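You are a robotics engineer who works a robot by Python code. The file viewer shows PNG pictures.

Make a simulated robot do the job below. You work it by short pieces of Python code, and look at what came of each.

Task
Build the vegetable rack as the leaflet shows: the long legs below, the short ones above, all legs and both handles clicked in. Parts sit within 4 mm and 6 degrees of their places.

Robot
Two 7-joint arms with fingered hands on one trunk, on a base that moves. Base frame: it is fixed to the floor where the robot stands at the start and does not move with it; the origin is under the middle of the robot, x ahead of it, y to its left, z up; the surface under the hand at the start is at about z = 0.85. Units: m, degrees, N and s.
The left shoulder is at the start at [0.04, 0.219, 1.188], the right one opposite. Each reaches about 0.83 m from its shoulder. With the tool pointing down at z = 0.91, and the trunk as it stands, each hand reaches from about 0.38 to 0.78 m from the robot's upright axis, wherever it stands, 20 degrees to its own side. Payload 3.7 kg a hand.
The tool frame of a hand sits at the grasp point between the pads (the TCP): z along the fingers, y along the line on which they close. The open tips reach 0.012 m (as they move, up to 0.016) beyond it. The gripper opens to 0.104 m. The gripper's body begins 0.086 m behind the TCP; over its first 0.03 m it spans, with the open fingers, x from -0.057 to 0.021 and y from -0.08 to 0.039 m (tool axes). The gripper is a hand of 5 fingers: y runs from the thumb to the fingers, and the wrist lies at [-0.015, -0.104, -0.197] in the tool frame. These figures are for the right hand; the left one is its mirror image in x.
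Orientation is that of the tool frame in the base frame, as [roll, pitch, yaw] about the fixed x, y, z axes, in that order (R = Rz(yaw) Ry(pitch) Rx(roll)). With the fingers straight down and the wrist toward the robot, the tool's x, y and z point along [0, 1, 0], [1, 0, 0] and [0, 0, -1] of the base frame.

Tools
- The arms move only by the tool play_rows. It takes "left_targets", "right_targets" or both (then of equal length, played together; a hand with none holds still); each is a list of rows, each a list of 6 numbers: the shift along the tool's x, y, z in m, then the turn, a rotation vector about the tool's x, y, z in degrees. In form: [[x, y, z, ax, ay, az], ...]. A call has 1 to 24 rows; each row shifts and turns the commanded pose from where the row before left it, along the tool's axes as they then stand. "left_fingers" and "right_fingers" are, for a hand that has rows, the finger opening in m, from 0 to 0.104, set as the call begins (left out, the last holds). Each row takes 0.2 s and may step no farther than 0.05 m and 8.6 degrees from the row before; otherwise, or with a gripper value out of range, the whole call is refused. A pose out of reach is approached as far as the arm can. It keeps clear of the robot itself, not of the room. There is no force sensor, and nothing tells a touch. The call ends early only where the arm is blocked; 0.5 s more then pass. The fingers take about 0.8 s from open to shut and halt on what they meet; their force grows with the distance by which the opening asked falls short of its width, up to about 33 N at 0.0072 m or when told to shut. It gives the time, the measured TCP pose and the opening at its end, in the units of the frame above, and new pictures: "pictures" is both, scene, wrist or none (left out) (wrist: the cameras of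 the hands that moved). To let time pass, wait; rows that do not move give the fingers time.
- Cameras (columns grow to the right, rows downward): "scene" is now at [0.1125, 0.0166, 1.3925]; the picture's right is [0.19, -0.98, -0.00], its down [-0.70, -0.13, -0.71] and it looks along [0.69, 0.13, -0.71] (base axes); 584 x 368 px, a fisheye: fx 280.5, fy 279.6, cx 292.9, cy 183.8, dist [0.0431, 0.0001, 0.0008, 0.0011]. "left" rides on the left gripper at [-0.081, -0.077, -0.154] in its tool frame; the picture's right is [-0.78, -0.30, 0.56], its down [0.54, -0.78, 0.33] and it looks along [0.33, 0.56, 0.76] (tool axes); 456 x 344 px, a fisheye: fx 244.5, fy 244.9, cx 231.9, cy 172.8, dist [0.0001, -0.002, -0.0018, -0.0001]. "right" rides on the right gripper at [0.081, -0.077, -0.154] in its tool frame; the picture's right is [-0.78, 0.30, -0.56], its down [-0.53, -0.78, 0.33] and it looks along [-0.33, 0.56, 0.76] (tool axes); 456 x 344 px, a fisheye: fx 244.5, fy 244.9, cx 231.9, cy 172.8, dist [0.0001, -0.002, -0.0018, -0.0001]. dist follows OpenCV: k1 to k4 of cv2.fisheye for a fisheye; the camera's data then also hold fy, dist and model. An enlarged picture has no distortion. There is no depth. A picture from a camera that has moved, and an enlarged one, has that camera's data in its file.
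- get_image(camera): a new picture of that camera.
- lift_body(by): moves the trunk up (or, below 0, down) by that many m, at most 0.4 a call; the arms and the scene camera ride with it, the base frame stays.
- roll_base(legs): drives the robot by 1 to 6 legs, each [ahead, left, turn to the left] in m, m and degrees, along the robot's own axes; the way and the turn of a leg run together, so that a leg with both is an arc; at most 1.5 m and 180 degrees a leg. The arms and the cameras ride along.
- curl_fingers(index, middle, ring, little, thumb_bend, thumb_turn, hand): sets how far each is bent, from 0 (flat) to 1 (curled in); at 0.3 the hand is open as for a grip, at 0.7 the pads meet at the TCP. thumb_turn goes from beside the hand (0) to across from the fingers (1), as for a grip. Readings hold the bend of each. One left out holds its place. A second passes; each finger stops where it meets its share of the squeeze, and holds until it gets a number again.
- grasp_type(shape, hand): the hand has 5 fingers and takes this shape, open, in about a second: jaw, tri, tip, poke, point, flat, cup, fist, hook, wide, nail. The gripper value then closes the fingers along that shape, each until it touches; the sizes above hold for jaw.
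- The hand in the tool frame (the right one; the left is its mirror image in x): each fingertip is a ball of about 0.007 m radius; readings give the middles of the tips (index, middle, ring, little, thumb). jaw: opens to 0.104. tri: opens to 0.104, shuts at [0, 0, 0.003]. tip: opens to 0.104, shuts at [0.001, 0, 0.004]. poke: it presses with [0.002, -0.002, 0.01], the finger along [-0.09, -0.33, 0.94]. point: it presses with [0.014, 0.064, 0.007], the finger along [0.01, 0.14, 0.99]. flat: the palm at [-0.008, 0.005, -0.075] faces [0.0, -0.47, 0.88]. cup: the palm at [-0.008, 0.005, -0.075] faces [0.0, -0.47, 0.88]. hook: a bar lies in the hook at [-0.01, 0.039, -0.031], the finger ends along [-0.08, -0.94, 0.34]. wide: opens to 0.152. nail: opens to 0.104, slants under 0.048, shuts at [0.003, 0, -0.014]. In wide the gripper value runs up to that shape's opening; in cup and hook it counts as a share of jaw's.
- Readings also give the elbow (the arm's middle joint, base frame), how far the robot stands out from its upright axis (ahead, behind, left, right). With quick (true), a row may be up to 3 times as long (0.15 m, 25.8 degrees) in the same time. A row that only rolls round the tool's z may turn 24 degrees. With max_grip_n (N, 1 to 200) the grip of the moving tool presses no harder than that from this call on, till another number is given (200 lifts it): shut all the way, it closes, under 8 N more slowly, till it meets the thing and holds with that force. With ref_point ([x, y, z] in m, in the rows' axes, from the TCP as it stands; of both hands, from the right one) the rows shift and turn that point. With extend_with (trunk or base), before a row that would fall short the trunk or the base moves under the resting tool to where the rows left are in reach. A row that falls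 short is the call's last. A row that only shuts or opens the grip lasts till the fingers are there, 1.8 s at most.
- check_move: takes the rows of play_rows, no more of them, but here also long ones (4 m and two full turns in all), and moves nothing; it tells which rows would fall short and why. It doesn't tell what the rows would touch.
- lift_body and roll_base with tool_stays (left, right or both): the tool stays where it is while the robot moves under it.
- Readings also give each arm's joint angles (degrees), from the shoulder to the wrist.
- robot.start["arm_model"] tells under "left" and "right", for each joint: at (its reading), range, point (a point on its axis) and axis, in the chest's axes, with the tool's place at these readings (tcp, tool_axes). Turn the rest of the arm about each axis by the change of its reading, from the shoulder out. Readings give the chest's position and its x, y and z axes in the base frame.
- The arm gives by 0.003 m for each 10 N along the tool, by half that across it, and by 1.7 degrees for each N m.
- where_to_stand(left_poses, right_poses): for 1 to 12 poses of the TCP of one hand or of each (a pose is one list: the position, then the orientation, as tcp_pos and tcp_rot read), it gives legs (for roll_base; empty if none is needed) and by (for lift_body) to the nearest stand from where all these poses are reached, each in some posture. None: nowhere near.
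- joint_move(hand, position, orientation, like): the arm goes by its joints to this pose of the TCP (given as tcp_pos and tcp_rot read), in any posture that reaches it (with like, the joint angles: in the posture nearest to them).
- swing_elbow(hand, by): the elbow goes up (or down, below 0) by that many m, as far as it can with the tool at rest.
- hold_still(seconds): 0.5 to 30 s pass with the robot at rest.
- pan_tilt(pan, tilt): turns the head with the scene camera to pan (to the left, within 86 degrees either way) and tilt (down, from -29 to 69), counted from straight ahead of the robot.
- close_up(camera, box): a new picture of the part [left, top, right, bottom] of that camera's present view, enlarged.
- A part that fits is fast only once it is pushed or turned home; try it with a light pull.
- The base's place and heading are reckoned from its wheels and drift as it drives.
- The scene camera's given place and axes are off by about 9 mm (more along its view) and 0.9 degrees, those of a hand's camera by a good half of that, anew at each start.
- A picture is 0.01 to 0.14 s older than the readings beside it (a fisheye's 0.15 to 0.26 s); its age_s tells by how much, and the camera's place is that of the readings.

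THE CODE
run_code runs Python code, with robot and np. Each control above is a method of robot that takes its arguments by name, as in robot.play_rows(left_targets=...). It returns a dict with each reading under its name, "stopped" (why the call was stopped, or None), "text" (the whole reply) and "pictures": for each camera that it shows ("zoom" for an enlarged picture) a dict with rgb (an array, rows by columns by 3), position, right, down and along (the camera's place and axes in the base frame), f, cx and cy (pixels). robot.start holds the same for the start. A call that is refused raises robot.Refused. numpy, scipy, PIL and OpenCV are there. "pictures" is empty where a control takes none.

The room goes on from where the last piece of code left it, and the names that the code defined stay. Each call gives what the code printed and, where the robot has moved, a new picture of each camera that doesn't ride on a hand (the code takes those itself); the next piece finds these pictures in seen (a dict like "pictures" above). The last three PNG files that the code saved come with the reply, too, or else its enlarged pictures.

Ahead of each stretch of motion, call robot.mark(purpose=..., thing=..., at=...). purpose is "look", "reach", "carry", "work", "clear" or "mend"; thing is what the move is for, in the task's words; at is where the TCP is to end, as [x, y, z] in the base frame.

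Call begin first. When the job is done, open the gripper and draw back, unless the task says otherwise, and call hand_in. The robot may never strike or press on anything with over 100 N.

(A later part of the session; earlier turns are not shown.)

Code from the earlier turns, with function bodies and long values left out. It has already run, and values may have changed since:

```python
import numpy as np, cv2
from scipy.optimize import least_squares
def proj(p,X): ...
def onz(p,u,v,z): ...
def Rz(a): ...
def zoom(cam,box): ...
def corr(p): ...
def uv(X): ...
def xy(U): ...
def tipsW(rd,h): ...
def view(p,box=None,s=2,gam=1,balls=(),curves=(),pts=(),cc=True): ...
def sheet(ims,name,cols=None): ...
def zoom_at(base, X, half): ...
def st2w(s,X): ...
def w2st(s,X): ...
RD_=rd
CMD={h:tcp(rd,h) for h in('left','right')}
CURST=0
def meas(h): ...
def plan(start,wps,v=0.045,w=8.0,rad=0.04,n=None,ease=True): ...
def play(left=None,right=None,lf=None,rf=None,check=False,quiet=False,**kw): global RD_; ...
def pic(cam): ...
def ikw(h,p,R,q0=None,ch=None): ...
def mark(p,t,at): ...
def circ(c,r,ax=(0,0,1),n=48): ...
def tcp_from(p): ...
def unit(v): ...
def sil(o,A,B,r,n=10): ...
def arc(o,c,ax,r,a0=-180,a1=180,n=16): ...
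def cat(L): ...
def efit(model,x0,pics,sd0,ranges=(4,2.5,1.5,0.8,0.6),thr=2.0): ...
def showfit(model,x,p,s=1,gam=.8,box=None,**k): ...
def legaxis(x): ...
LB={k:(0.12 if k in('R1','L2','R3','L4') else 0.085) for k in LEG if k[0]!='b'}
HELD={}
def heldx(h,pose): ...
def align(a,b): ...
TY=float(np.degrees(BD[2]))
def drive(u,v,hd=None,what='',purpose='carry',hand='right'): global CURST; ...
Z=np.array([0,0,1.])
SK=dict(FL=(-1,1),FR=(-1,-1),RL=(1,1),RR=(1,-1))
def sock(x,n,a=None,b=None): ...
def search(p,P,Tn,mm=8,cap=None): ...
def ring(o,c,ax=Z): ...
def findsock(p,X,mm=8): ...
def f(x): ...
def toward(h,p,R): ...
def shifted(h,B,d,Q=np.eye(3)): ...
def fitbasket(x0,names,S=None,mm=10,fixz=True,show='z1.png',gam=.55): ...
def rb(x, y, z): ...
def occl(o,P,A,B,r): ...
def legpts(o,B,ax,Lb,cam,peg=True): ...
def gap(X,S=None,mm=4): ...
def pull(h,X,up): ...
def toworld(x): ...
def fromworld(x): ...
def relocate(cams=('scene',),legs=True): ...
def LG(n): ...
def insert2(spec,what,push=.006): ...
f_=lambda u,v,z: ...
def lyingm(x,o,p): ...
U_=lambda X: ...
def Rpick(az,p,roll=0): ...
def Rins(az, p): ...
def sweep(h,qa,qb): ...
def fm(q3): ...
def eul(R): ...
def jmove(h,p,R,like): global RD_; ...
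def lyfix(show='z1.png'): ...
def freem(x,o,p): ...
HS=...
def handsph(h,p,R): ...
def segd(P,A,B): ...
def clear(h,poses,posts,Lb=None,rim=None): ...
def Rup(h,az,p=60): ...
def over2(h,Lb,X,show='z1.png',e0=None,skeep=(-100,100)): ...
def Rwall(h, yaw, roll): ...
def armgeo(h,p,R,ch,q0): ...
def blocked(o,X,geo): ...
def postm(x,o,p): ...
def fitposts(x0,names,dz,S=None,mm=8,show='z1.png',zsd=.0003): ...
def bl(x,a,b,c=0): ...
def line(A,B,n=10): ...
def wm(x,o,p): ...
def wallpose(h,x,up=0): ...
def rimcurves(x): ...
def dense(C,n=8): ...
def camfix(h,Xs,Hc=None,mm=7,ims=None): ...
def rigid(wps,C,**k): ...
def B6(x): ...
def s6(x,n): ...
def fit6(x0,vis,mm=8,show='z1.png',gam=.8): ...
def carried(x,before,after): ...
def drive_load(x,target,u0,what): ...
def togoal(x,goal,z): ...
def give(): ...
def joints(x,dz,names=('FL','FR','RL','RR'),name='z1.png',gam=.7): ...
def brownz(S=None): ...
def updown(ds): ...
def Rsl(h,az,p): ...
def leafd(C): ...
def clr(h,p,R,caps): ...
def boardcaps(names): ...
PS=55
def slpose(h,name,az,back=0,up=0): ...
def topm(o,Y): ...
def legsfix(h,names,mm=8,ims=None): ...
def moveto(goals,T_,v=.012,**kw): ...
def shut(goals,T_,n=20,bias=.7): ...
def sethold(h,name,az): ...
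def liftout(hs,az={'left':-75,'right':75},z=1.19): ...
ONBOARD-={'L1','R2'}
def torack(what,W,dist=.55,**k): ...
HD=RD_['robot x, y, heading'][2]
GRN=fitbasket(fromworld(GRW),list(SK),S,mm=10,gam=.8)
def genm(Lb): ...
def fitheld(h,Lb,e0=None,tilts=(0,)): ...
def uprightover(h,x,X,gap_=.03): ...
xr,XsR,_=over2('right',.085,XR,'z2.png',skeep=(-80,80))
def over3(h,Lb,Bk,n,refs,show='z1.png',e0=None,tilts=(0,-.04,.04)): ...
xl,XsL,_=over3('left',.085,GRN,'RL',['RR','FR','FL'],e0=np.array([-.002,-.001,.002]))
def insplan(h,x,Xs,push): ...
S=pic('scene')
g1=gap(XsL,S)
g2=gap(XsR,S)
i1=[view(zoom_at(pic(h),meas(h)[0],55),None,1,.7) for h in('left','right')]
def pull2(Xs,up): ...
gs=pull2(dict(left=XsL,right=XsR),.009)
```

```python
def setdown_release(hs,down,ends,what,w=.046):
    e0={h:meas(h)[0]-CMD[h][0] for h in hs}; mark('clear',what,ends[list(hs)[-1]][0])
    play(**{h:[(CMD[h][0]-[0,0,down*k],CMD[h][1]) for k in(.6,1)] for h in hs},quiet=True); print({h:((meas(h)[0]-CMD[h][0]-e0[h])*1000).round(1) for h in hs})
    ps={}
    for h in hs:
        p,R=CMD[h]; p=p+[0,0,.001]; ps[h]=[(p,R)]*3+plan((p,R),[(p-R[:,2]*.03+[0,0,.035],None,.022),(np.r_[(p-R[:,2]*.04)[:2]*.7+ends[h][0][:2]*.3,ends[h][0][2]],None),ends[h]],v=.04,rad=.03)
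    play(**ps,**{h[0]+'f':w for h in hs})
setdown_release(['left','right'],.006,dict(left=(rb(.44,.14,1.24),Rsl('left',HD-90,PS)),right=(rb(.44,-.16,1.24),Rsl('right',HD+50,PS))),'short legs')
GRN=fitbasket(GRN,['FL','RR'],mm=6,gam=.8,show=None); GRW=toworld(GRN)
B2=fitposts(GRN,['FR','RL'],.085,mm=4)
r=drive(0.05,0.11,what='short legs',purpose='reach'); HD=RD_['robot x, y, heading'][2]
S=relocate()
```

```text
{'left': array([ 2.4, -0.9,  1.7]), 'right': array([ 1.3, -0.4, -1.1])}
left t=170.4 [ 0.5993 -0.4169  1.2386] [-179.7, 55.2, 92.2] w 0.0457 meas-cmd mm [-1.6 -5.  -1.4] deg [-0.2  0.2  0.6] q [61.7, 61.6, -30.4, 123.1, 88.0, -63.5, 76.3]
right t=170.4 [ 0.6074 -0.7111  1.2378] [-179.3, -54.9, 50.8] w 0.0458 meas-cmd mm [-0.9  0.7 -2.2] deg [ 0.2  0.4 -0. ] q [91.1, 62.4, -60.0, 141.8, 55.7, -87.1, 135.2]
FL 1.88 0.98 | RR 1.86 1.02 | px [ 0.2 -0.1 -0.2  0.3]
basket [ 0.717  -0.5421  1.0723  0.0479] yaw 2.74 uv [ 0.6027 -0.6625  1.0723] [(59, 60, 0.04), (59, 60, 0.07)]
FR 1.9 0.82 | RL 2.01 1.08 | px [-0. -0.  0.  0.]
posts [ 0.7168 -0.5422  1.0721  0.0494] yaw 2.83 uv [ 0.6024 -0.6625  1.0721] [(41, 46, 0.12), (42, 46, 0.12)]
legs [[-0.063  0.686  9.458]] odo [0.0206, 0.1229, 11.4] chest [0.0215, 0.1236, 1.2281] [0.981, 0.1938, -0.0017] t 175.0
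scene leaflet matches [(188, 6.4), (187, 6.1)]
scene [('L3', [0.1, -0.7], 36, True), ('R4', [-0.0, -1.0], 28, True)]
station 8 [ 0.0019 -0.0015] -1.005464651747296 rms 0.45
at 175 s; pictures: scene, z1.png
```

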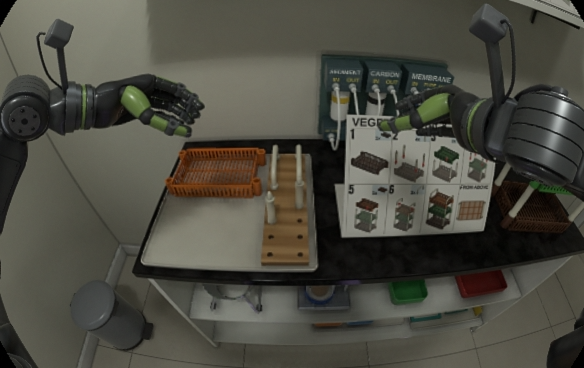

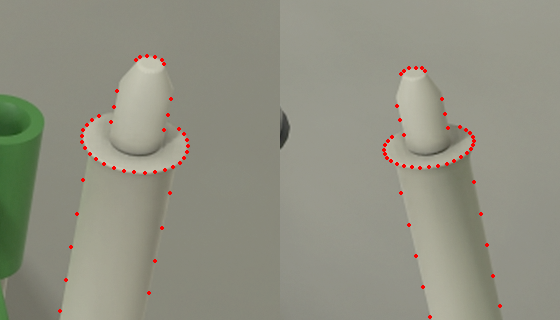

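```python
def approach(h,n,az,extra=None,delay=0):
    p,R=toward(h,*slpose(h,n,az,.03,.03)); ps=plan(CMD[h],[(p+[0,0,.07]-.015*unit(np.r_[R[:2,2],0]),R),(p,None,.025)],v=.042)
    mark('reach','short leg',slpose(h,n,az)[0]); kw={h:[CMD[h]]*delay+ps}; kw.update(extra or {}); play(**kw)
def enter(h,n,az,names):
    T_={h:legsfix(h,names)}; print('goal-hand',((slpose(h,n,az)[0]-T_[h][0])*1000).round(1))
    moveto({h:slpose(h,n,az)[0]},T_)
    T_={h:legsfix(h,names,mm=5)}; d=slpose(h,n,az)[0]-T_[h][0]; print('goal-hand',(d*1000).round(1))
    S=pic('scene'); zs=zoom_at(S,LG(n)-[0,0,.03],30); bl_=[(q+T_[h][0]-meas(h)[0],.007) for q in tipsW(RD_,h)]
    sheet([view(zs,None,.78,.7,bl_),view(zoom_at(pic(h),T_[h][0],55),None,1,.7)],'z1.png'); return T_,d
approach('left','L3',-90)
T_,d=enter('left','L3',-90,['L3','R4'])
```

```text
left t=177.5 [0.5336 0.3008 0.9676] [-179.8, 54.8, 101.1] w 0.0457 meas-cmd mm [-3.1 -8.  -1.9] deg [-0.1  0.3  0.5] q [38.2, 42.9, -47.4, 99.8, 66.1, -35.1, 55.0]
L3 2.0/0.8 R4 2.2/1.0 left err mm [-1.   0.4  0.8] [(43, 46, 0.07), (26, 46, 0.26)]
goal-hand [  8.3 -27.  -31.7]
left t=179.0 [0.5431 0.2753 0.9384] [-179.8, 54.7, 101.1] w 0.0457 meas-cmd mm [-2.  -6.5  0.6] deg [0.  0.3 0.5] q [37.0, 37.6, -49.1, 95.6, 61.4, -33.0, 55.1]
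L3 1.7/0.7 R4 2.3/1.0 left err mm [-1.4  1.4  1.4] [(44, 46, 0.15), (38, 46, 0.24)]
goal-hand [-1.9 -2.2 -0.9]
at 179 s; pictures: scene, z1.png
```

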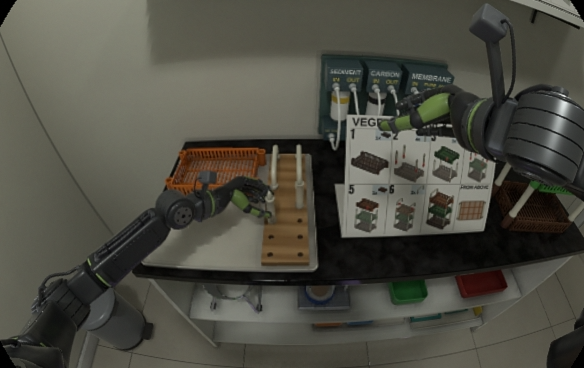

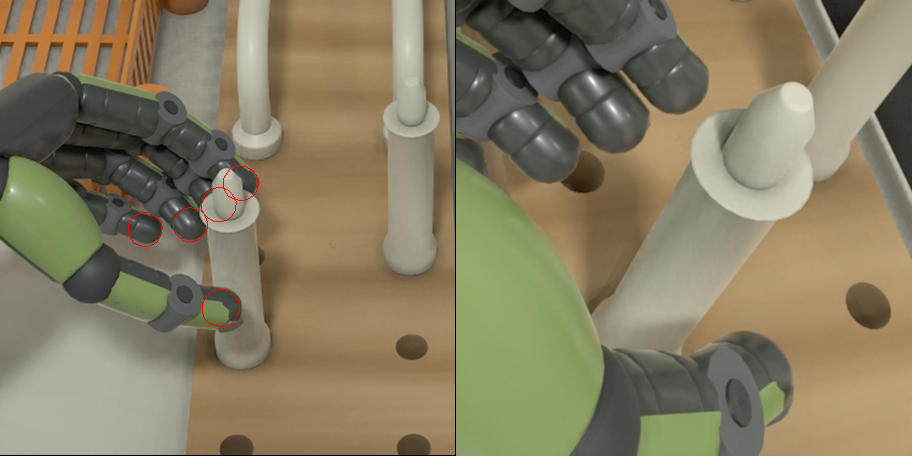

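```python
shut({'left':slpose('left','L3',-90)[0]},T_,n=9,bias=.9); sethold('left','L3',-90); ONBOARD-={'L3'}
p0,R0=CMD['left']; lp=plan(CMD['left'],[(p0+[0,0,.03],None,.012),(p0+[0,0,.12],None),(rb(.43,.16,1.24),Rsl('left',HD-80,PS))],v=.042,rad=.035)
p,R=toward('right',*slpose('right','R4',30,.03,.03)); ps=plan(CMD['right'],[(p+[0,0,.07]-.015*unit(np.r_[R[:2,2],0]),R),(p,None,.025)],v=.042)
print('leaflet gap',[round(float((leafd(st2w(CURST,handsph('right',*q)[0]))-HS[:,3]).min()),3) for q in ps],ikw('right',*slpose('right','R4',30)))
approach('right','R4',30,dict(left=lp),delay=7); print(RD_['left_fingertips'])
T_,d=enter('right','R4',30,['R4'])
```

```text
left t=180.7 [0.5417 0.2747 0.9359] [-179.8, 54.8, 101.1] w 0.0142 meas-cmd mm [-1.6 -5.2 -1.1] deg [-0.1  0.3  0.5] q [36.7, 37.3, -49.0, 95.8, 60.7, -33.0, 55.6]
left [[-0.0062, 0.0126, 0.0041], [0.0104, 0.0123, 0.0041], [0.0273, 0.0055, 0.0005], [0.042, 0.0092, -0.0115], [0.0005, -0.0202, 0.0037]]
leaflet gap [0.212, 0.19, 0.161, 0.132, 0.106, 0.085, 0.07, 0.057, 0.045, 0.035, 0.032] (array([ 25.,   1., -40.,  95., -34., -74., 121.]), np.float64(0.0), np.float64(0.0), 24, array([ 0.24, -0.05,  0.94]))
left t=185.4 [0.4095 0.3554 1.2383] [-179.7, 55.2, 111.9] w 0.0117 meas-cmd mm [-0.9 -9.4 -1.7] deg [-0.2  0.1  0.3] q [57.6, 65.0, -24.1, 131.7, 79.3, -67.4, 90.8]
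right t=185.4 [0.574  0.1946 0.9677] [179.4, -54.7, 41.5] w 0.0458 meas-cmd mm [-4.9 -0.2 -4.3] deg [-0.1  0.3  0.3] q [55.1, 21.7, -80.3, 106.0, -5.3, -94.9, 154.1]
[[-0.0055, 0.0131, 0.0043], [0.0111, 0.0105, 0.0044], [0.0266, 0.0061, 0.001], [0.0414, 0.0088, -0.0117], [-0.0004, -0.016, 0.0032]]
R4 1.6/0.7 right err mm [-1.6  3.6  0.6] [(44, 46, 0.04)]
goal-hand [ 29.   14.8 -29.2]
right t=186.8 [0.6045 0.2089 0.9392] [179.4, -54.7, 41.5] w 0.0458 meas-cmd mm [-3.4 -0.7 -3.6] deg [-0.1  0.3  0.3] q [51.5, 17.8, -77.1, 95.2, -9.0, -87.0, 152.4]
R4 1.6/0.8 right err mm [-2.5  1.4  1.8] [(46, 46, 0.06)]
goal-hand [ 0.4  1.  -1.9]
at 187 s; pictures: scene, z1.png
```

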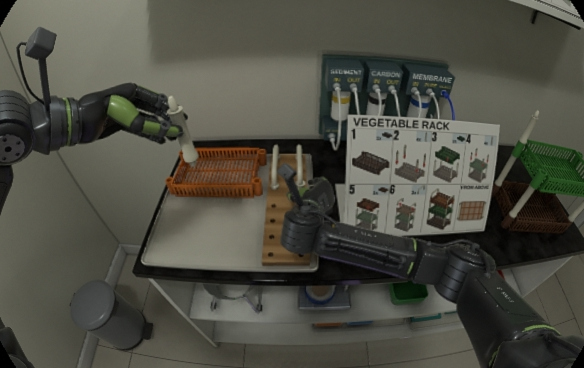

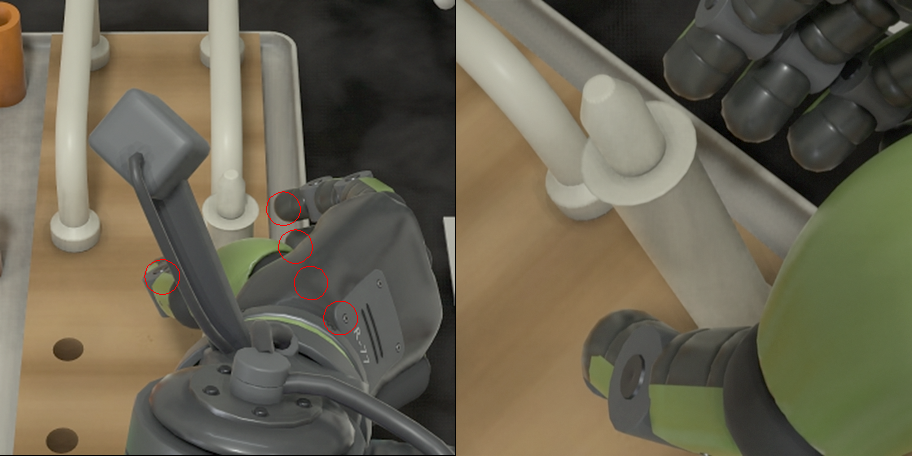

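```python
shut({'right':slpose('right','R4',30)[0]},T_,n=9,bias=.9); sethold('right','R4',30); ONBOARD-={'R4'}
p0,R0=CMD['right']; rp=plan(CMD['right'],[(p0+[0,0,.03],None,.012),(p0+Rz(HD)@[-.02,0,.15],None),(rb(.43,-.17,1.24),Rsl('right',HD+75,PS))],v=.042,rad=.035)
print('leaflet gap',min(float((leafd(st2w(CURST,handsph('right',*q)[0]))-HS[:,3]).min()) for q in rp))
mark('carry','short legs',rb(.43,-.17,1.24)); play(right=rp)
for h in CMD: print(h,RD_[h+'_fingertips'])
# the handles are in free view now
S=pic('scene'); zh1=zoom_at(S,w2st(CURST,xy([.77,.13,.92])),32); HST=CURST
xr,i1=fitheld('right',.085,tilts=(0,-.08,.08)); xl,i2=fitheld('left',.085,tilts=(0,-.08,.08)); sheet(i1+i2,'z1.png')
```

```text
right t=188.5 [0.6042 0.2107 0.9382] [179.4, -54.7, 41.5] w 0.0152 meas-cmd mm [-4.   0.3 -2.9] deg [-0.1  0.3  0.3] q [51.6, 17.5, -77.0, 94.8, -9.0, -86.8, 152.4]
right [[0.0057, 0.011, 0.0046], [-0.0113, 0.0122, 0.0051], [-0.0271, 0.0069, 0.0003], [-0.0428, 0.009, -0.0122], [0.001, -0.0203, 0.003]]
leaflet gap 0.03077304556429118
right t=192.2 [0.4738 0.038  1.2385] [-179.0, -55.1, 85.7] w 0.008 meas-cmd mm [-1.8 -3.3 -1.5] deg [0.1 0.6 0.1] q [61.0, 72.9, -30.3, 132.8, 79.4, -61.6, 94.4]
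left [[-0.0066, 0.0122, 0.0042], [0.0113, 0.0096, 0.0043], [0.0266, 0.0061, 0.001], [0.0414, 0.0088, -0.0117], [-0.0014, -0.0173, 0.0032]]
right [[0.0072, 0.009, 0.0055], [-0.0125, 0.0113, 0.0052], [-0.027, 0.0024, 0.0008], [-0.0433, 0.0054, -0.0117], [0.0003, -0.0184, 0.0031]]
right [0.4708 0.0439 1.1746] tilt [-0.1 -3.2] err [1.  2.4 0.7] [(74, 79, 0.09), (52, 70, 0.07)] angle to tool z 52.1
left [0.4107 0.3483 1.1773] tilt [0.2 3.1] err [1.7 0.5 0.3] [(77, 79, 0.09), (50, 70, 0.08)] angle to tool z 52.4
at 192 s; pictures: scene, z1.png
```

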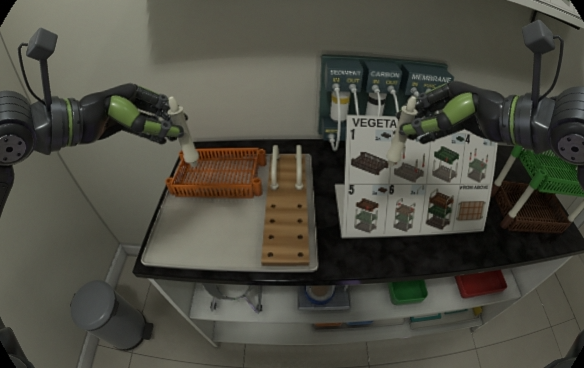

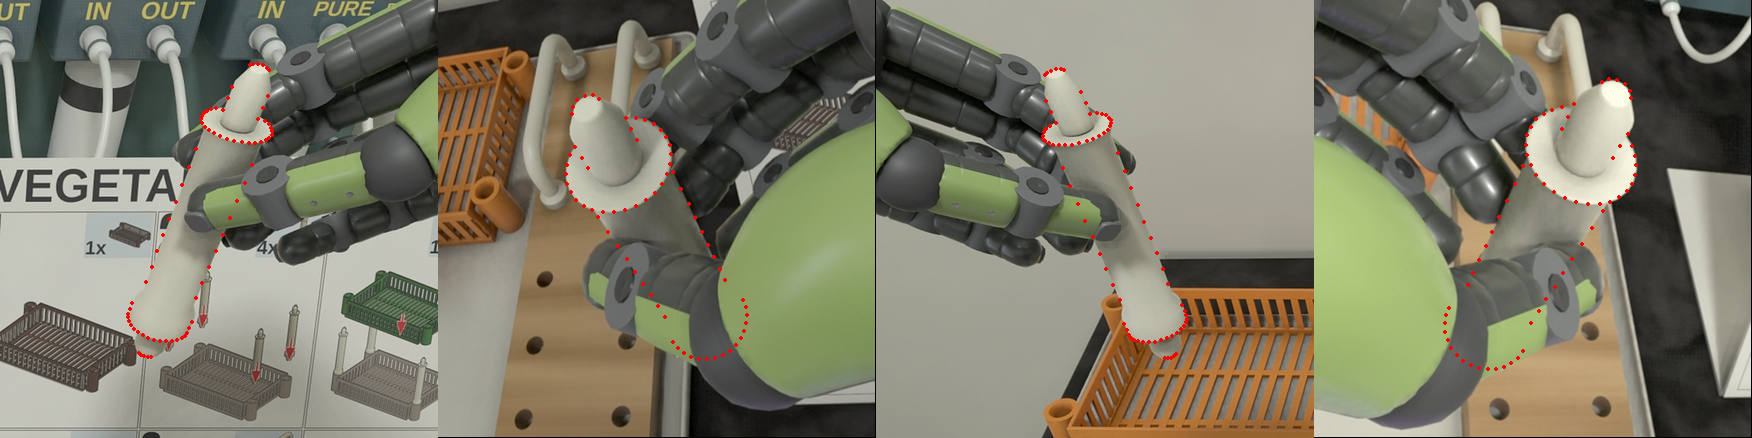

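```python
torack('short legs',GRW); HD=RD_['robot x, y, heading'][2]
S=relocate(legs=False)
GRN=fitbasket(fromworld(GRW),['FL','RR'],S,mm=10,gam=.8,show=None)
for h in CMD: print(h,RD_[h+'_fingertips'])
xr,i1=fitheld('right',.085,xr[5:8],tilts=(0,-.08,.08)); xl,i2=fitheld('left',.085,xl[5:8],tilts=(0,-.08,.08)); sheet(i1+i2,'z1.png')
XR=sock(GRN,'RR'); XL=sock(GRN,'FL')
pr,Rr=uprightover('right',xr,XR,.027); pl,Rl=uprightover('left',xl,XL,.027)
rp=plan(CMD['right'],[(np.r_[(pr+Rz(HD)@[-.06,-.045,0])[:2],1.235],None),(pr+[0,0,.03],Rr),(pr,None,.015)],v=.04); lp=plan(CMD['left'],[(pl+[0,0,.03],Rl),(pl,None,.015)],v=.025,n=len(rp))
posts=[(sock(GRN,n),sock(GRN,n)+[0,0,.095]) for n in('FR','RL')]
print([c[0] for c in clear('right',rp,posts,.085)],[c[0] for c in clear('left',lp,posts,.085)],min(float((leafd(st2w(CURST,handsph('left',*q)[0]))-HS[:,3]).min()) for q in lp))
```

```text
legs [[ 0.059 -0.698 -8.669]] odo [0.1588, -0.5743, 2.5] chest [0.1629, -0.5764, 1.2282] [0.9992, 0.0411, -0.0017] t 196.8
scene leaflet matches [(277, 3.8), (261, 4.6)]
station 9 [0.001  0.0055] -1.3077867625622466 rms 0.38
FL 1.85 0.92 | RR 1.86 1.01 | px [-0.4  0.2  0.4 -0.5]
basket [ 0.7182 -0.5395  1.0718  0.0508] yaw 2.91 uv [ 0.6024 -0.6629  1.0718] [(60, 60, 0.03), (56, 60, 0.09)]
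left [[-0.0066, 0.0122, 0.0042], [0.0113, 0.0096, 0.0043], [0.0266, 0.0061, 0.001], [0.0414, 0.0088, -0.0117], [-0.0001, -0.0176, 0.0023]]
right [[0.0072, 0.009, 0.0055], [-0.0111, 0.0111, 0.0054], [-0.027, 0.0024, 0.0008], [-0.0433, 0.0054, -0.0117], [0.0003, -0.0184, 0.0031]]
right [ 0.5953 -0.7225  1.1734] tilt [-1.3 -3.7] err [ 0.6  1.7 -1. ] [(74, 79, 0.08), (54, 70, 0.09)] angle to tool z 51.5
left [ 0.581  -0.4125  1.1772] tilt [-0.   2.1] err [0.7 0.1 0.7] [(75, 79, 0.08), (52, 70, 0.06)] angle to tool z 53.2
[45, 26, 18, 36, 59, 77, 74, 69, 61, 55] [162, 150, 136, 122, 108, 97, 92, 89, 87, 85] 0.09244906854710602
at 197 s; pictures: scene, z1.png
```

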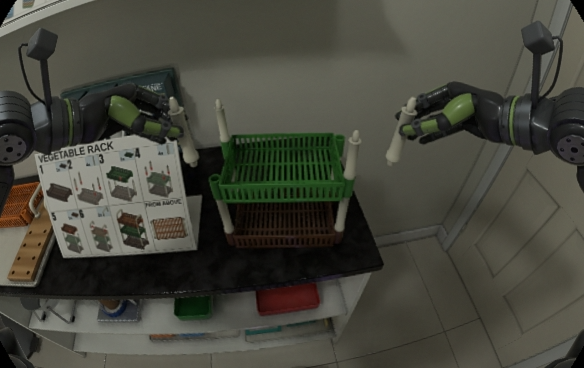

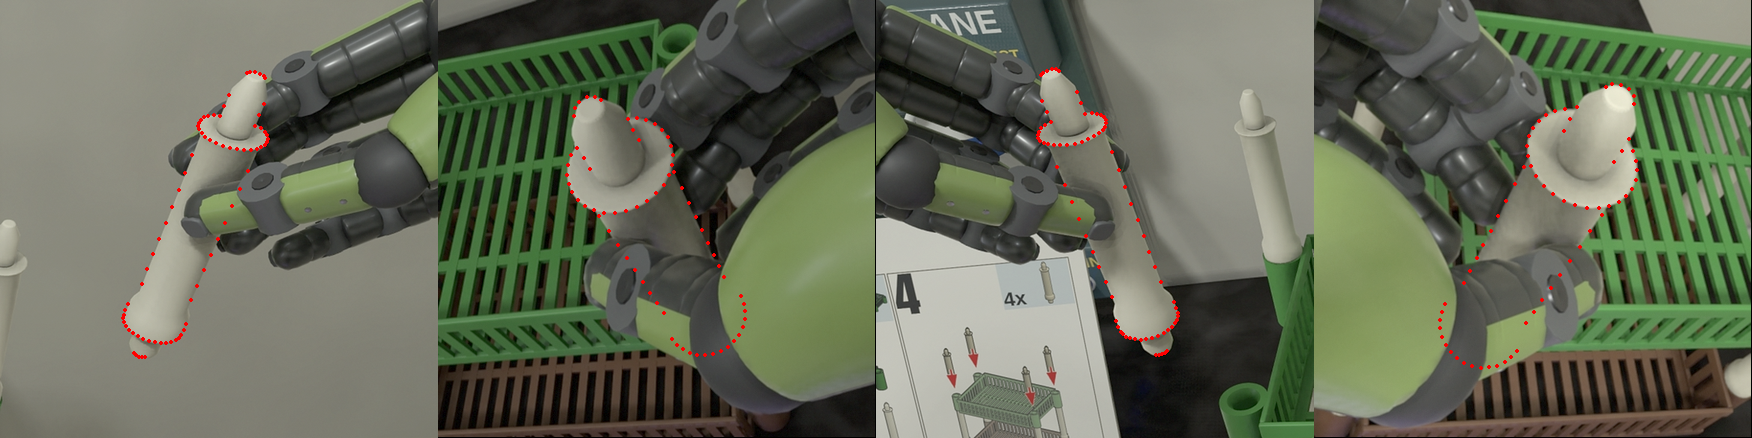

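```python
rp=plan(CMD['right'],[(np.r_[(pr+Rz(HD)@[-.08,-.055,0])[:2],1.24],None),(pr+[0,0,.03],Rr),(pr,None,.015)],v=.04)
mark('carry','short legs',pr-[0,0,.027]); play(left=lp,right=rp)
xr,XsR,_=over3('right',.085,GRN,'RR',['FL','RL'],'z2.png',e0=np.array([-.001,.002,0]))
xl,XsL,_=over3('left',.085,GRN,'FL',['RR'],'z1.png',e0=np.array([-.001,0,.001]))
```

```text
left t=199.3 [ 0.6468 -0.4081  1.1597] [179.6, 52.9, 102.7] w 0.0103 meas-cmd mm [ -3.9 -10.3  -2.4] deg [0.1 0.2 0.4] q [48.9, 58.5, -31.9, 123.2, 66.6, -59.0, 82.3]
right t=199.3 [ 0.789  -0.6664  1.1617] [-178.5, -51.2, 76.8] w 0.0089 meas-cmd mm [-4.7 -0.8 -3. ] deg [0.1 0.5 0.3] q [66.9, 40.3, -46.7, 94.0, 61.7, -59.2, 76.0]
FL 1.85 1.19 RL 0.92 0.87 
 right [(124, 130, 0.06), (34, 34, 0.03), (20, 20, 0.07)] cam err [-0.4  1.5 -2.4] socket shift [-0.2  1.1] LEG-SOCKET mm [-3.4  1.6 26.7] tilt [ 1.4 -0.9] angle 50.9
RR 1.92 0.99 
 left [(115, 121, 0.07), (34, 34, 0.09), (20, 20, 0.07)] cam err [-2.2 -0.7  3.5] socket shift [-0.8  1.2] LEG-SOCKET mm [-2.1 -2.9 28.6] tilt [-0.5  0.3] angle 52.8
at 199 s; pictures: scene, z2.png, z1.png
```

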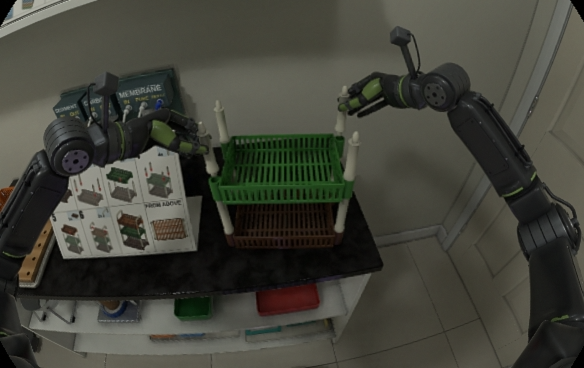

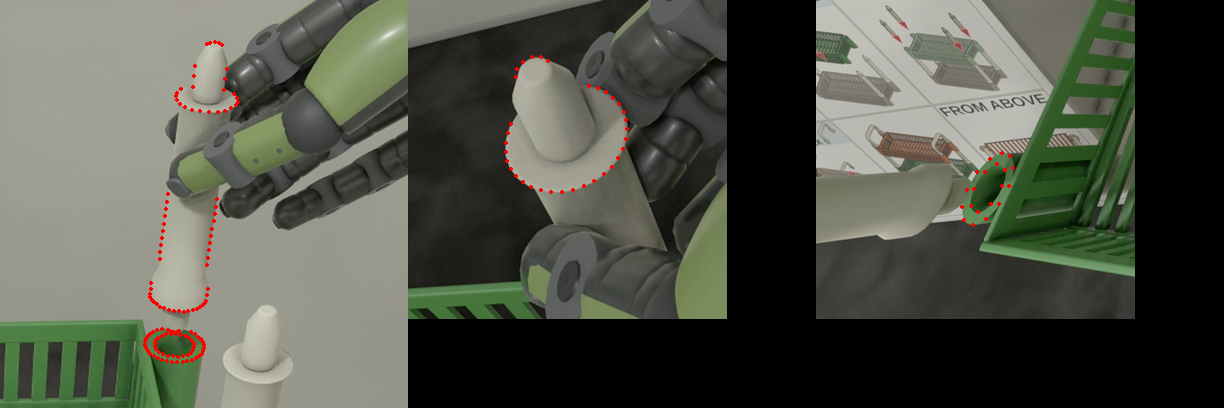

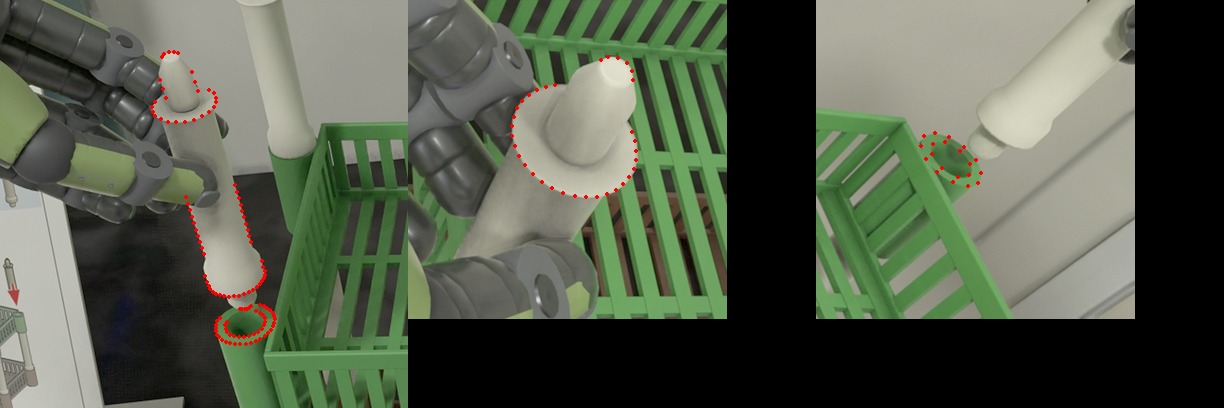

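```python
insert2(dict(left=(xl,XsL),right=(xr,XsR)),'short legs',push=.0055)
S=pic('scene'); g1=gap(XsL,S); g2=gap(XsR,S); sheet([g1,g2],'z1.png')
```

```text
left t=201.7 [ 0.6506 -0.4062  1.1307] [179.7, 53.1, 102.6] w 0.011 meas-cmd mm [ -2.8 -11.    2.7] deg [-0.3 -0.3  0.2] q [44.2, 59.0, -32.5, 122.5, 64.4, -54.7, 80.6]
right t=201.7 [ 0.7912 -0.6682  1.1338] [178.6, -51.0, 79.0] w 0.01 meas-cmd mm [-4.2 -2.   1.1] deg [0.4 0.2 0.3] q [62.9, 40.8, -47.1, 94.9, 58.4, -55.0, 75.4]
left give mm [ 1.1 -0.7  5. ] [[-0.0066, 0.0122, 0.0042], [0.011, 0.0098, 0.0028], [0.0266, 0.0061, 0.001], [0.0414, 0.0088, -0.0117], [-0.0015, -0.0174, 0.0027]]
right give mm [ 0.5 -1.2  4.1] [[0.0056, 0.0106, 0.0032], [-0.0111, 0.012, 0.0035], [-0.027, 0.0024, 0.0008], [-0.0433, 0.0054, -0.0117], [0.001, -0.0174, 0.0028]]
gap mm 0.53 [-0.12  0.74 -0.03  1.28] [(47, 52, 0.07)]
gap mm 0.48 [ 0.35 -0.58  0.72 -0.09] [(47, 52, 0.06)]
at 202 s; pictures: scene, z1.png
```

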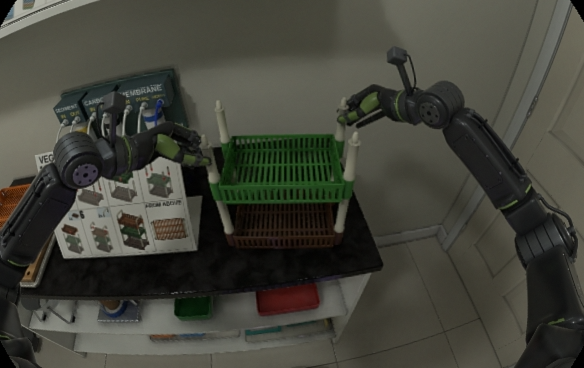

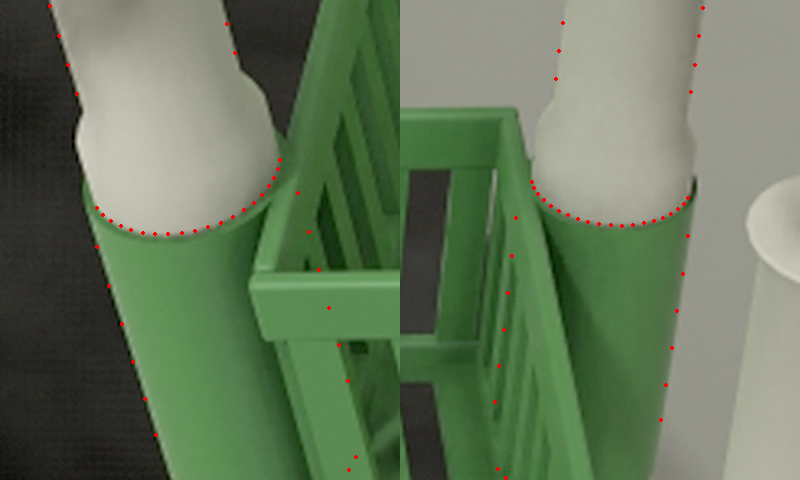

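```python
gs=pull2(dict(left=XsL,right=XsR),.0095)
joints(GRN,-.045,('FL','FR'),'z2.png'); sheet(gs,'z1.png')
```

```text
left t=203.4 [ 0.6496 -0.4051  1.1368] [-179.6, 52.6, 103.2] w 0.0109 meas-cmd mm [-3.8 -9.9 -0.7] deg [0.1 0.2 0.3] q [45.6, 58.9, -32.4, 122.5, 65.3, -56.3, 80.8]
right t=203.4 [ 0.7919 -0.6681  1.139 ] [179.2, -50.7, 78.5] w 0.0099 meas-cmd mm [-3.5 -1.9 -3.2] deg [0.2 0.7 0.3] q [63.8, 40.8, -46.9, 95.0, 59.1, -56.4, 75.4]
gap mm 0.32 [-0.69  4.08 -0.8   4.4 ] [(44, 52, 0.05)]
gap mm 0.59 [ 1.01 -0.05  1.2   0.54] [(49, 52, 0.06)]
at 203 s; pictures: scene, z2.png, z1.png
```

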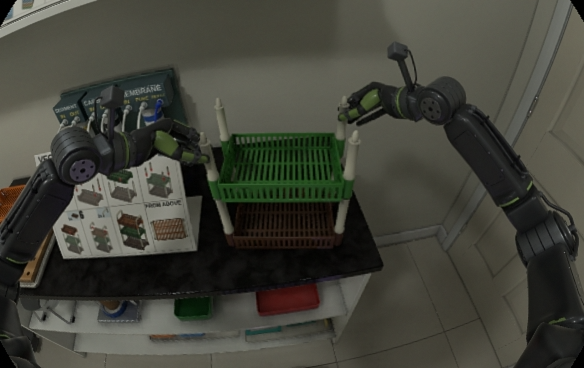

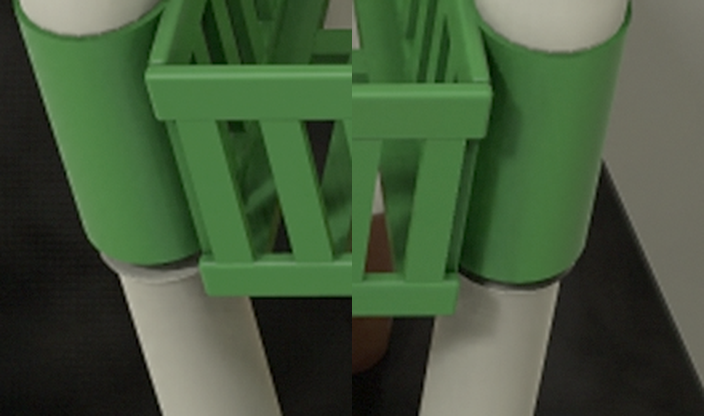

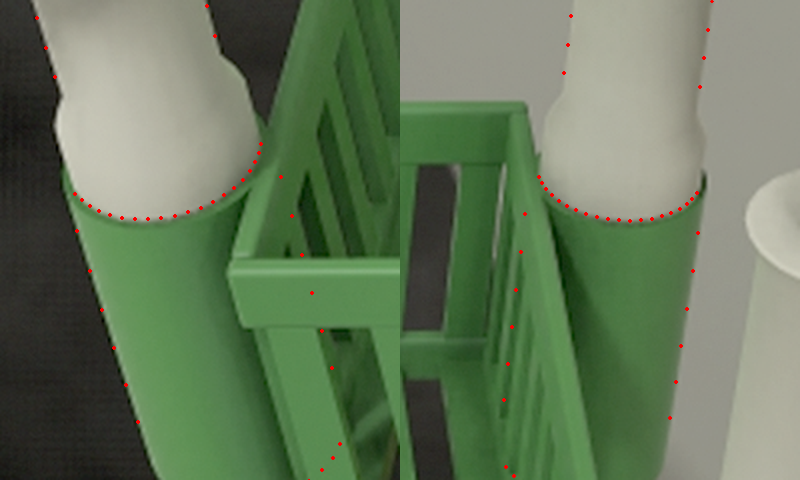

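```python
setdown_release(['left','right'],.0065,dict(left=(rb(.46,.17,1.25),Rwall('left',HD,20)),right=(rb(.46,-.16,1.25),Rwall('right',HD,20))),'short legs',w=.044)
GRN=fitposts(GRN,list(SK),.085,mm=5,zsd=.003); GRW=toworld(GRN)
ORW=np.r_[xy([.7647,.3427,.9084]),np.radians(8.73)]
r=drive(0.06,0.355,8.73,what='orange basket',purpose='reach'); HD=RD_['robot x, y, heading'][2]
S=relocate(legs=False)
OR=fitbasket(fromworld(ORW),list(SK),S,mm=10,gam=.8,show=None)
```

```text
{'left': array([-0.1, -0.1,  1. ]), 'right': array([-0.6,  0.7,  0.6])}
left t=207.7 [ 0.6079 -0.3929  1.25  ] [-179.7, 20.1, 93.1] w 0.0436 meas-cmd mm [-3.1 -8.5  0. ] deg [-0.1  0.3  0.5] q [86.5, 46.9, -41.8, 113.4, 78.9, -100.6, 66.0]
right t=207.7 [ 0.6234 -0.7162  1.2491] [-179.6, -20.2, 91.9] w 0.044 meas-cmd mm [-2.  -2.1 -0.9] deg [ 0.2  0.4 -0.5] q [89.5, 48.3, -46.4, 112.9, 80.7, -97.3, 66.3]
FL 1.86 1.11 | FR 1.9 0.87 | RL 1.88 0.96 | RR 1.76 0.77 | px [-0.1  0.  -0.2 -0.1  0.2  0.3  0.2 -0.3]
posts [ 0.7167 -0.5379  1.0718  0.0342] yaw 1.96 uv [ 0.6011 -0.6611  1.0718] [(43, 46, 0.05), (41, 46, 0.14), (45, 46, 0.11), (44, 46, 0.16)]
legs [[-0.067  0.942  7.538]] odo [0.0001, 0.338, 9.8] chest [-0.0005, 0.3372, 1.2268] [0.9847, 0.174, -0.0027] t 213.2
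scene leaflet matches [(407, 0.8)]
station 10 [0.0007 0.0073] -1.4336951991931384 rms 0.52
FL 1.86 1.18 | FR 1.91 1.16 | RL 1.92 1.31 | RR 1.97 1.43 | px [ 0.1  0.6 -0.4  0.1  0.7 -0.3 -0.4 -0.3]
basket [0.6845 0.4763 0.9087 0.1729] yaw 9.91 uv [0.7664 0.3403 0.9087] [(57, 60, 0.08), (52, 60, 0.11), (54, 60, 0.05), (56, 60, 0.11)]
at 213 s; pictures: scene, z1.png
```

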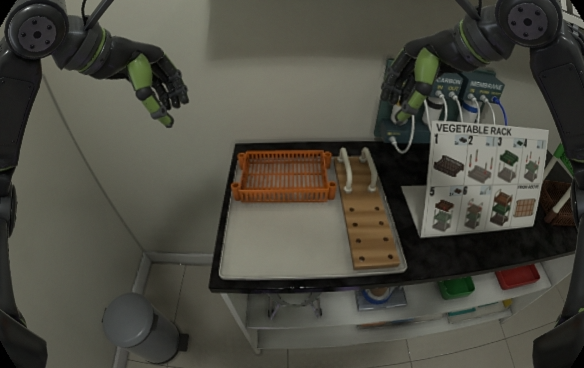

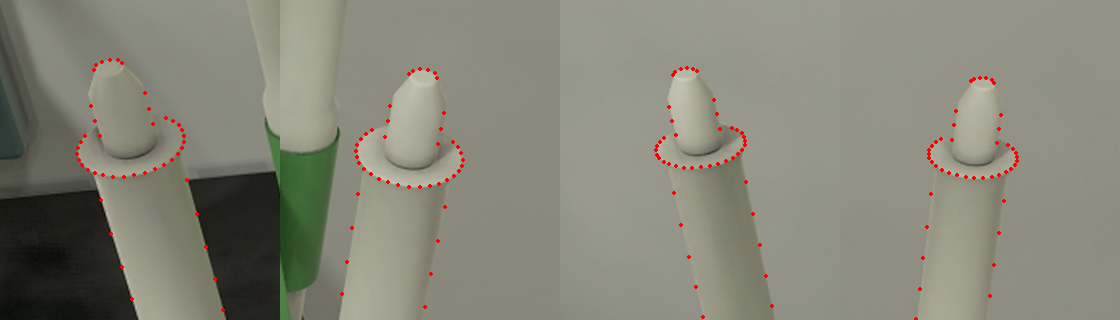

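```python
zh2=zoom_at(S,w2st(CURST,xy([.77,.13,.92])),32); HST2=CURST
print(ikw('right',*wallpose('right',OR)),ikw('left',*wallpose('left',OR)))
p,R=toward('right',*wallpose('right',OR,.045)); mark('reach','orange basket',wallpose('right',OR)[0])
play(right=plan(CMD['right'],[(p+[-.01,0,.08],R),(p,None,.025)],v=.045),rf=.032)
ims=[]; tR,RR_=camfix('right',[sock(OR,'FL'),sock(OR,'RL')],ims=ims); print('goal-hand',((wallpose('right',OR)[0]-tR)*1000).round(1))
ims.append(view(pic('right'),None,.66,.8)); sheet(ims,'z1.png')
```

```text
(array([ 52.,  17., -55.,  74.,  35., -59.,  53.]), np.float64(0.0), np.float64(0.0), 40, array([0.33, 0.1 , 1.05])) (array([ 73.,  -4., -93.,   6., 107., -30.,   7.]), np.float64(48.3), np.float64(3.9), 4, array([0.3 , 0.57, 1.14]))
right t=216.5 [0.611  0.4177 0.9333] [-179.8, -19.9, 99.8] w 0.0318 meas-cmd mm [-2.2 -3.1 -1.7] deg [ 0.1  0.7 -0.4] q [63.2, 22.8, -68.2, 79.0, 43.7, -58.2, 62.1]
0.47 0.44 | 0.49 0.45 | right err mm [ 6.8 14.3 -6.2] px [ 1.3  0.7 -3.6 -1. ]
goal-hand [ -7.8 -12.7 -35.4]
at 217 s; pictures: scene, z1.png
```

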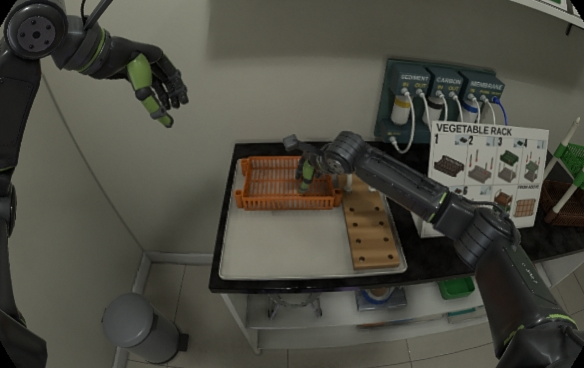

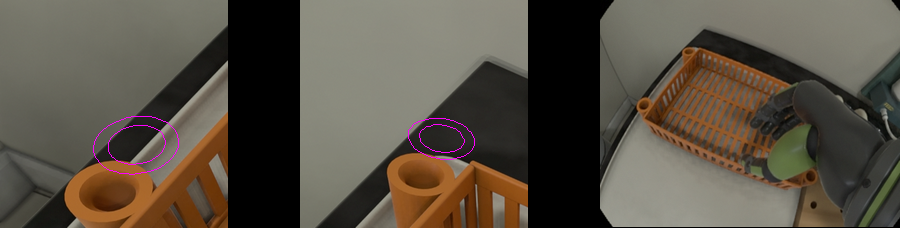

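```python
S=pic('scene'); print(S['position'],RD_['chest position'],zh2['position'])
zz=zoom_at(S,OR[:3],75); Hc=pic('right')
cv=[dense(rimcurves(OR)[0])]+[circ(sock(OR,n),.0125) for n in SK]
sheet([view(zz,None,1.3,.8,curves=cv),view(Hc,None,1.66,.8,curves=cv)],'z1.png')
```

```text
[0.1092 0.3592 1.4321] [-0.0002, 0.3399, 1.2269] [0.109  0.3572 1.4323]
at 217 s; pictures: z1.png
```

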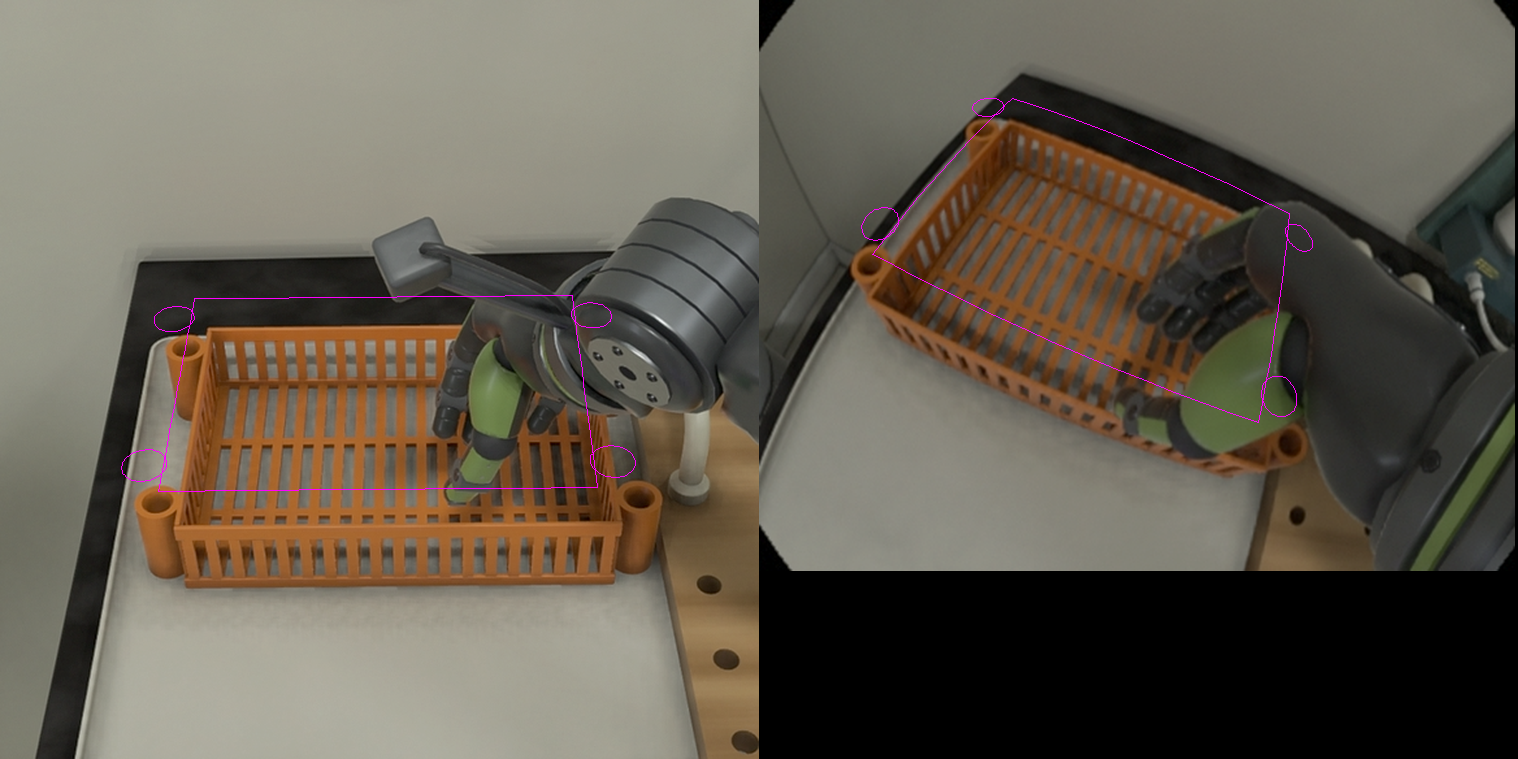

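```python
c=corr(zz); P={n:onz(c,u/1.3,v/1.3,.9085) for n,(u,v) in dict(FL=(157,502),FR=(639,497),RL=(186,348)).items()}
d=P['FL']-P['FR']; o0=np.r_[(P['RL']+P['FR'])/2,np.arctan2(-d[0],d[1])]
OR2=fitbasket(o0,['FL','FR','RL'],S,mm=5,gam=.8,show=None); print('moved mm (table axes)',(uv(OR2[:3]-OR[:3])*1000).round(1),np.degrees(OR2[3]-OR[3]).round(2)); OR=OR2
ims=[]; tR,RR_=camfix('right',[sock(OR,'FL'),sock(OR,'RL')],ims=ims); print('goal-hand',((wallpose('right',OR)[0]-tR)*1000).round(1))
holes=[circ(np.r_[LG(n)[:2],.875],.0065) for n in LB]
z2_=zoom_at(S,np.r_[LG('R2')[:2],.875],40); ims.append(view(z2_,None,.5,.8,curves=holes)); ims.append(view(zoom('scene',[500,110,584,240]),None,.5,.8)); sheet(ims,'z1.png')
print(ikw('left',*wallpose('left',OR)))
```

```text
FL 1.94 1.11 | FR 1.74 0.95 | RL 1.84 1.34 | px [ 0.5  0.5 -0.7 -0.   0.2 -0.4]
basket [0.659  0.4607 0.9087 0.1754] yaw 10.05 uv [0.7383 0.3301 0.9087] [(56, 60, 0.1), (53, 60, 0.06), (54, 60, 0.07)]
moved mm (table axes) [-27.8 -11.    0. ] 0.14
1.93 0.74 | 1.9 0.87 | right err mm [-2.1  2.1 -0.6] px [ 0.3  0.3 -0.4 -0.4]
goal-hand [-24.2 -16.3 -41. ]
(array([ 74.,  -5., -92.,   5., 105., -33.,   8.]), np.float64(30.2), np.float64(1.3), 3, array([0.3 , 0.57, 1.14]))
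at 217 s; pictures: z1.png
```

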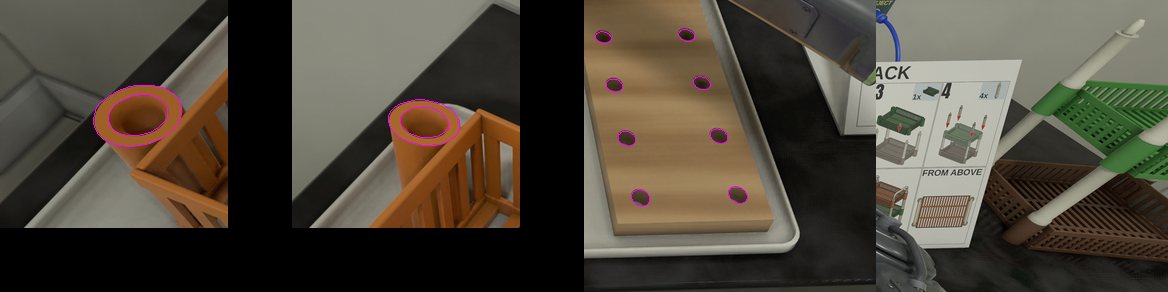

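```python
p,R=CMD['right']; d=wallpose('right',OR)[0]-tR; mark('reach','orange basket',wallpose('right',OR)[0])
play(right=plan(CMD['right'],[(p+np.r_[d[:2],0],None,.015),(p+d,None,.012)],rad=.008))
S=pic('scene'); OR2=fitbasket(OR,['FL','RL'],S,mm=6,gam=.8,show=None)
tR,RR_=camfix('right',[sock(OR2,'FL'),sock(OR2,'RL')],mm=5); print('goal-hand',((wallpose('right',OR2)[0]-tR)*1000).round(1)); OR=OR2
sheet([view(zoom_at(pic('right'),tR,55),None,.9,.7)],'z1.png')
```

```text
right t=218.2 [0.587  0.403  0.8946] [-179.8, -19.9, 99.8] w 0.0318 meas-cmd mm [-1.9 -1.5  0.6] deg [ 0.1  0.7 -0.4] q [57.3, 26.0, -68.6, 84.1, 38.7, -56.1, 65.2]
FL 1.94 1.08 | RL 1.87 1.29 | px [0. 0. 0. 0.]
basket [0.6591 0.4609 0.9086 0.1752] yaw 10.04 uv [0.7384 0.3302 0.9086] [(58, 60, 0.1), (52, 60, 0.08)]
1.84 0.75 | 1.87 0.94 | right err mm [-2.9  1.6  0.7] px [-0.2 -0.2  0.2  0.2]
goal-hand [ 0.8 -0.5 -3.9]
at 218 s; pictures: scene, z1.png
```

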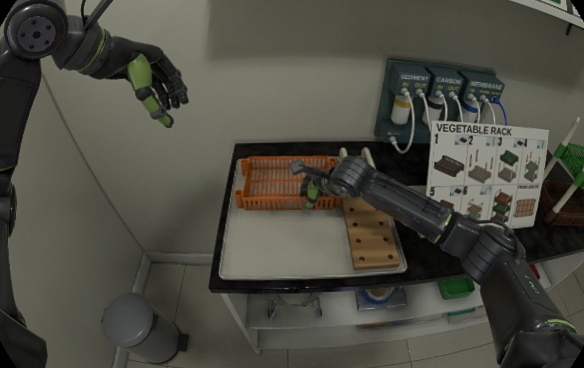

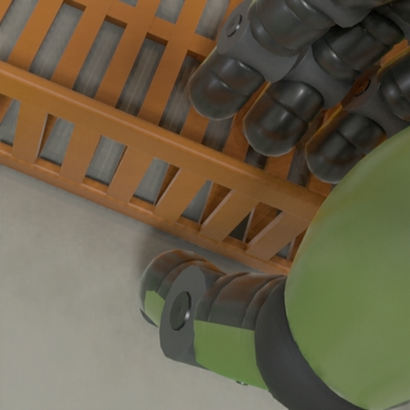

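```python
p,R=CMD['right']; q=p+[0,0,-.003]
play(right=[(q,R)]*5,rf=0.0,max_grip_n=25); print(RD_['right_fingertips'])
d=Rz(TY)@np.array([-.135,.016,0]); ON=OR.copy(); ON[:3]+=d
rp=plan(CMD['right'],[(q+Rz(TY)@[-.02,.012,.001],None),(q+d+[0,0,.001],None)],v=.018,rad=.015)
pl,Rl=toward('left',*wallpose('left',ON,.045)); lp=plan(CMD['left'],[(pl+[0,.01,.08],Rl),(pl,None,.025)],v=.04,n=len(rp)+2)
mark('carry','orange basket',meas('right')[0]+d); print(len(rp),len(lp))
play(right=rp,left=lp,lf=.032)
OR=fitbasket(ON,['FL','RL','RR'],mm=14,gam=.8,fixz=False)
tL,RL_=camfix('left',[sock(OR,'RR'),sock(OR,'RL')]); print('goal-hand',((wallpose('left',OR)[0]-tL)*1000).round(1))
```

```text
right t=219.7 [0.5861 0.4024 0.8923] [-179.9, -19.9, 99.8] w 0.0014 meas-cmd mm [-2.8 -2.1  1.3] deg [ 0.1  0.6 -0.5] q [57.1, 25.9, -68.7, 84.1, 38.4, -56.0, 65.4]
[[0.0057, 0.0053, 0.0026], [-0.0109, 0.0051, 0.0039], [-0.0277, 0.0043, 0.0012], [-0.0431, 0.0034, -0.0121], [-0.0007, -0.0104, 0.0028]]
9 13
left t=223.5 [0.5965 0.5116 0.9338] [180.0, 20.1, 100.3] w 0.0319 meas-cmd mm [-4.4 -9.2 -2. ] deg [-0.4  0.2  0.7] q [58.7, 25.8, -60.7, 80.5, 43.7, -59.4, 55.6]
right t=223.5 [0.4482 0.3977 0.893 ] [179.9, -20.0, 99.8] w 0.0 meas-cmd mm [-5.   0.5  1. ] deg [ 0.3  0.4 -0.5] q [47.6, 33.2, -71.6, 114.7, 23.3, -70.6, 83.8]
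FL 0.69 0.66 | RL 0.52 0.48 | RR 0.72 0.69 | px [ 0.2  0.9 -0.7 -1.3  0.5  0. ]
basket [0.538  0.4535 0.8799 0.2169] yaw 12.43 uv [0.6182 0.3466 0.8799] [(21, 60, 0.25), (34, 60, 0.23), (26, 60, 0.25)]
0.51 0.5 | 0.31 0.31 | left err mm [ 5.1 -1.5 14.5] px [  0.6 109.6  -0.4  -1.7]
goal-hand [  8.1   6.1 -86.1]
at 224 s; pictures: scene, z1.png
```

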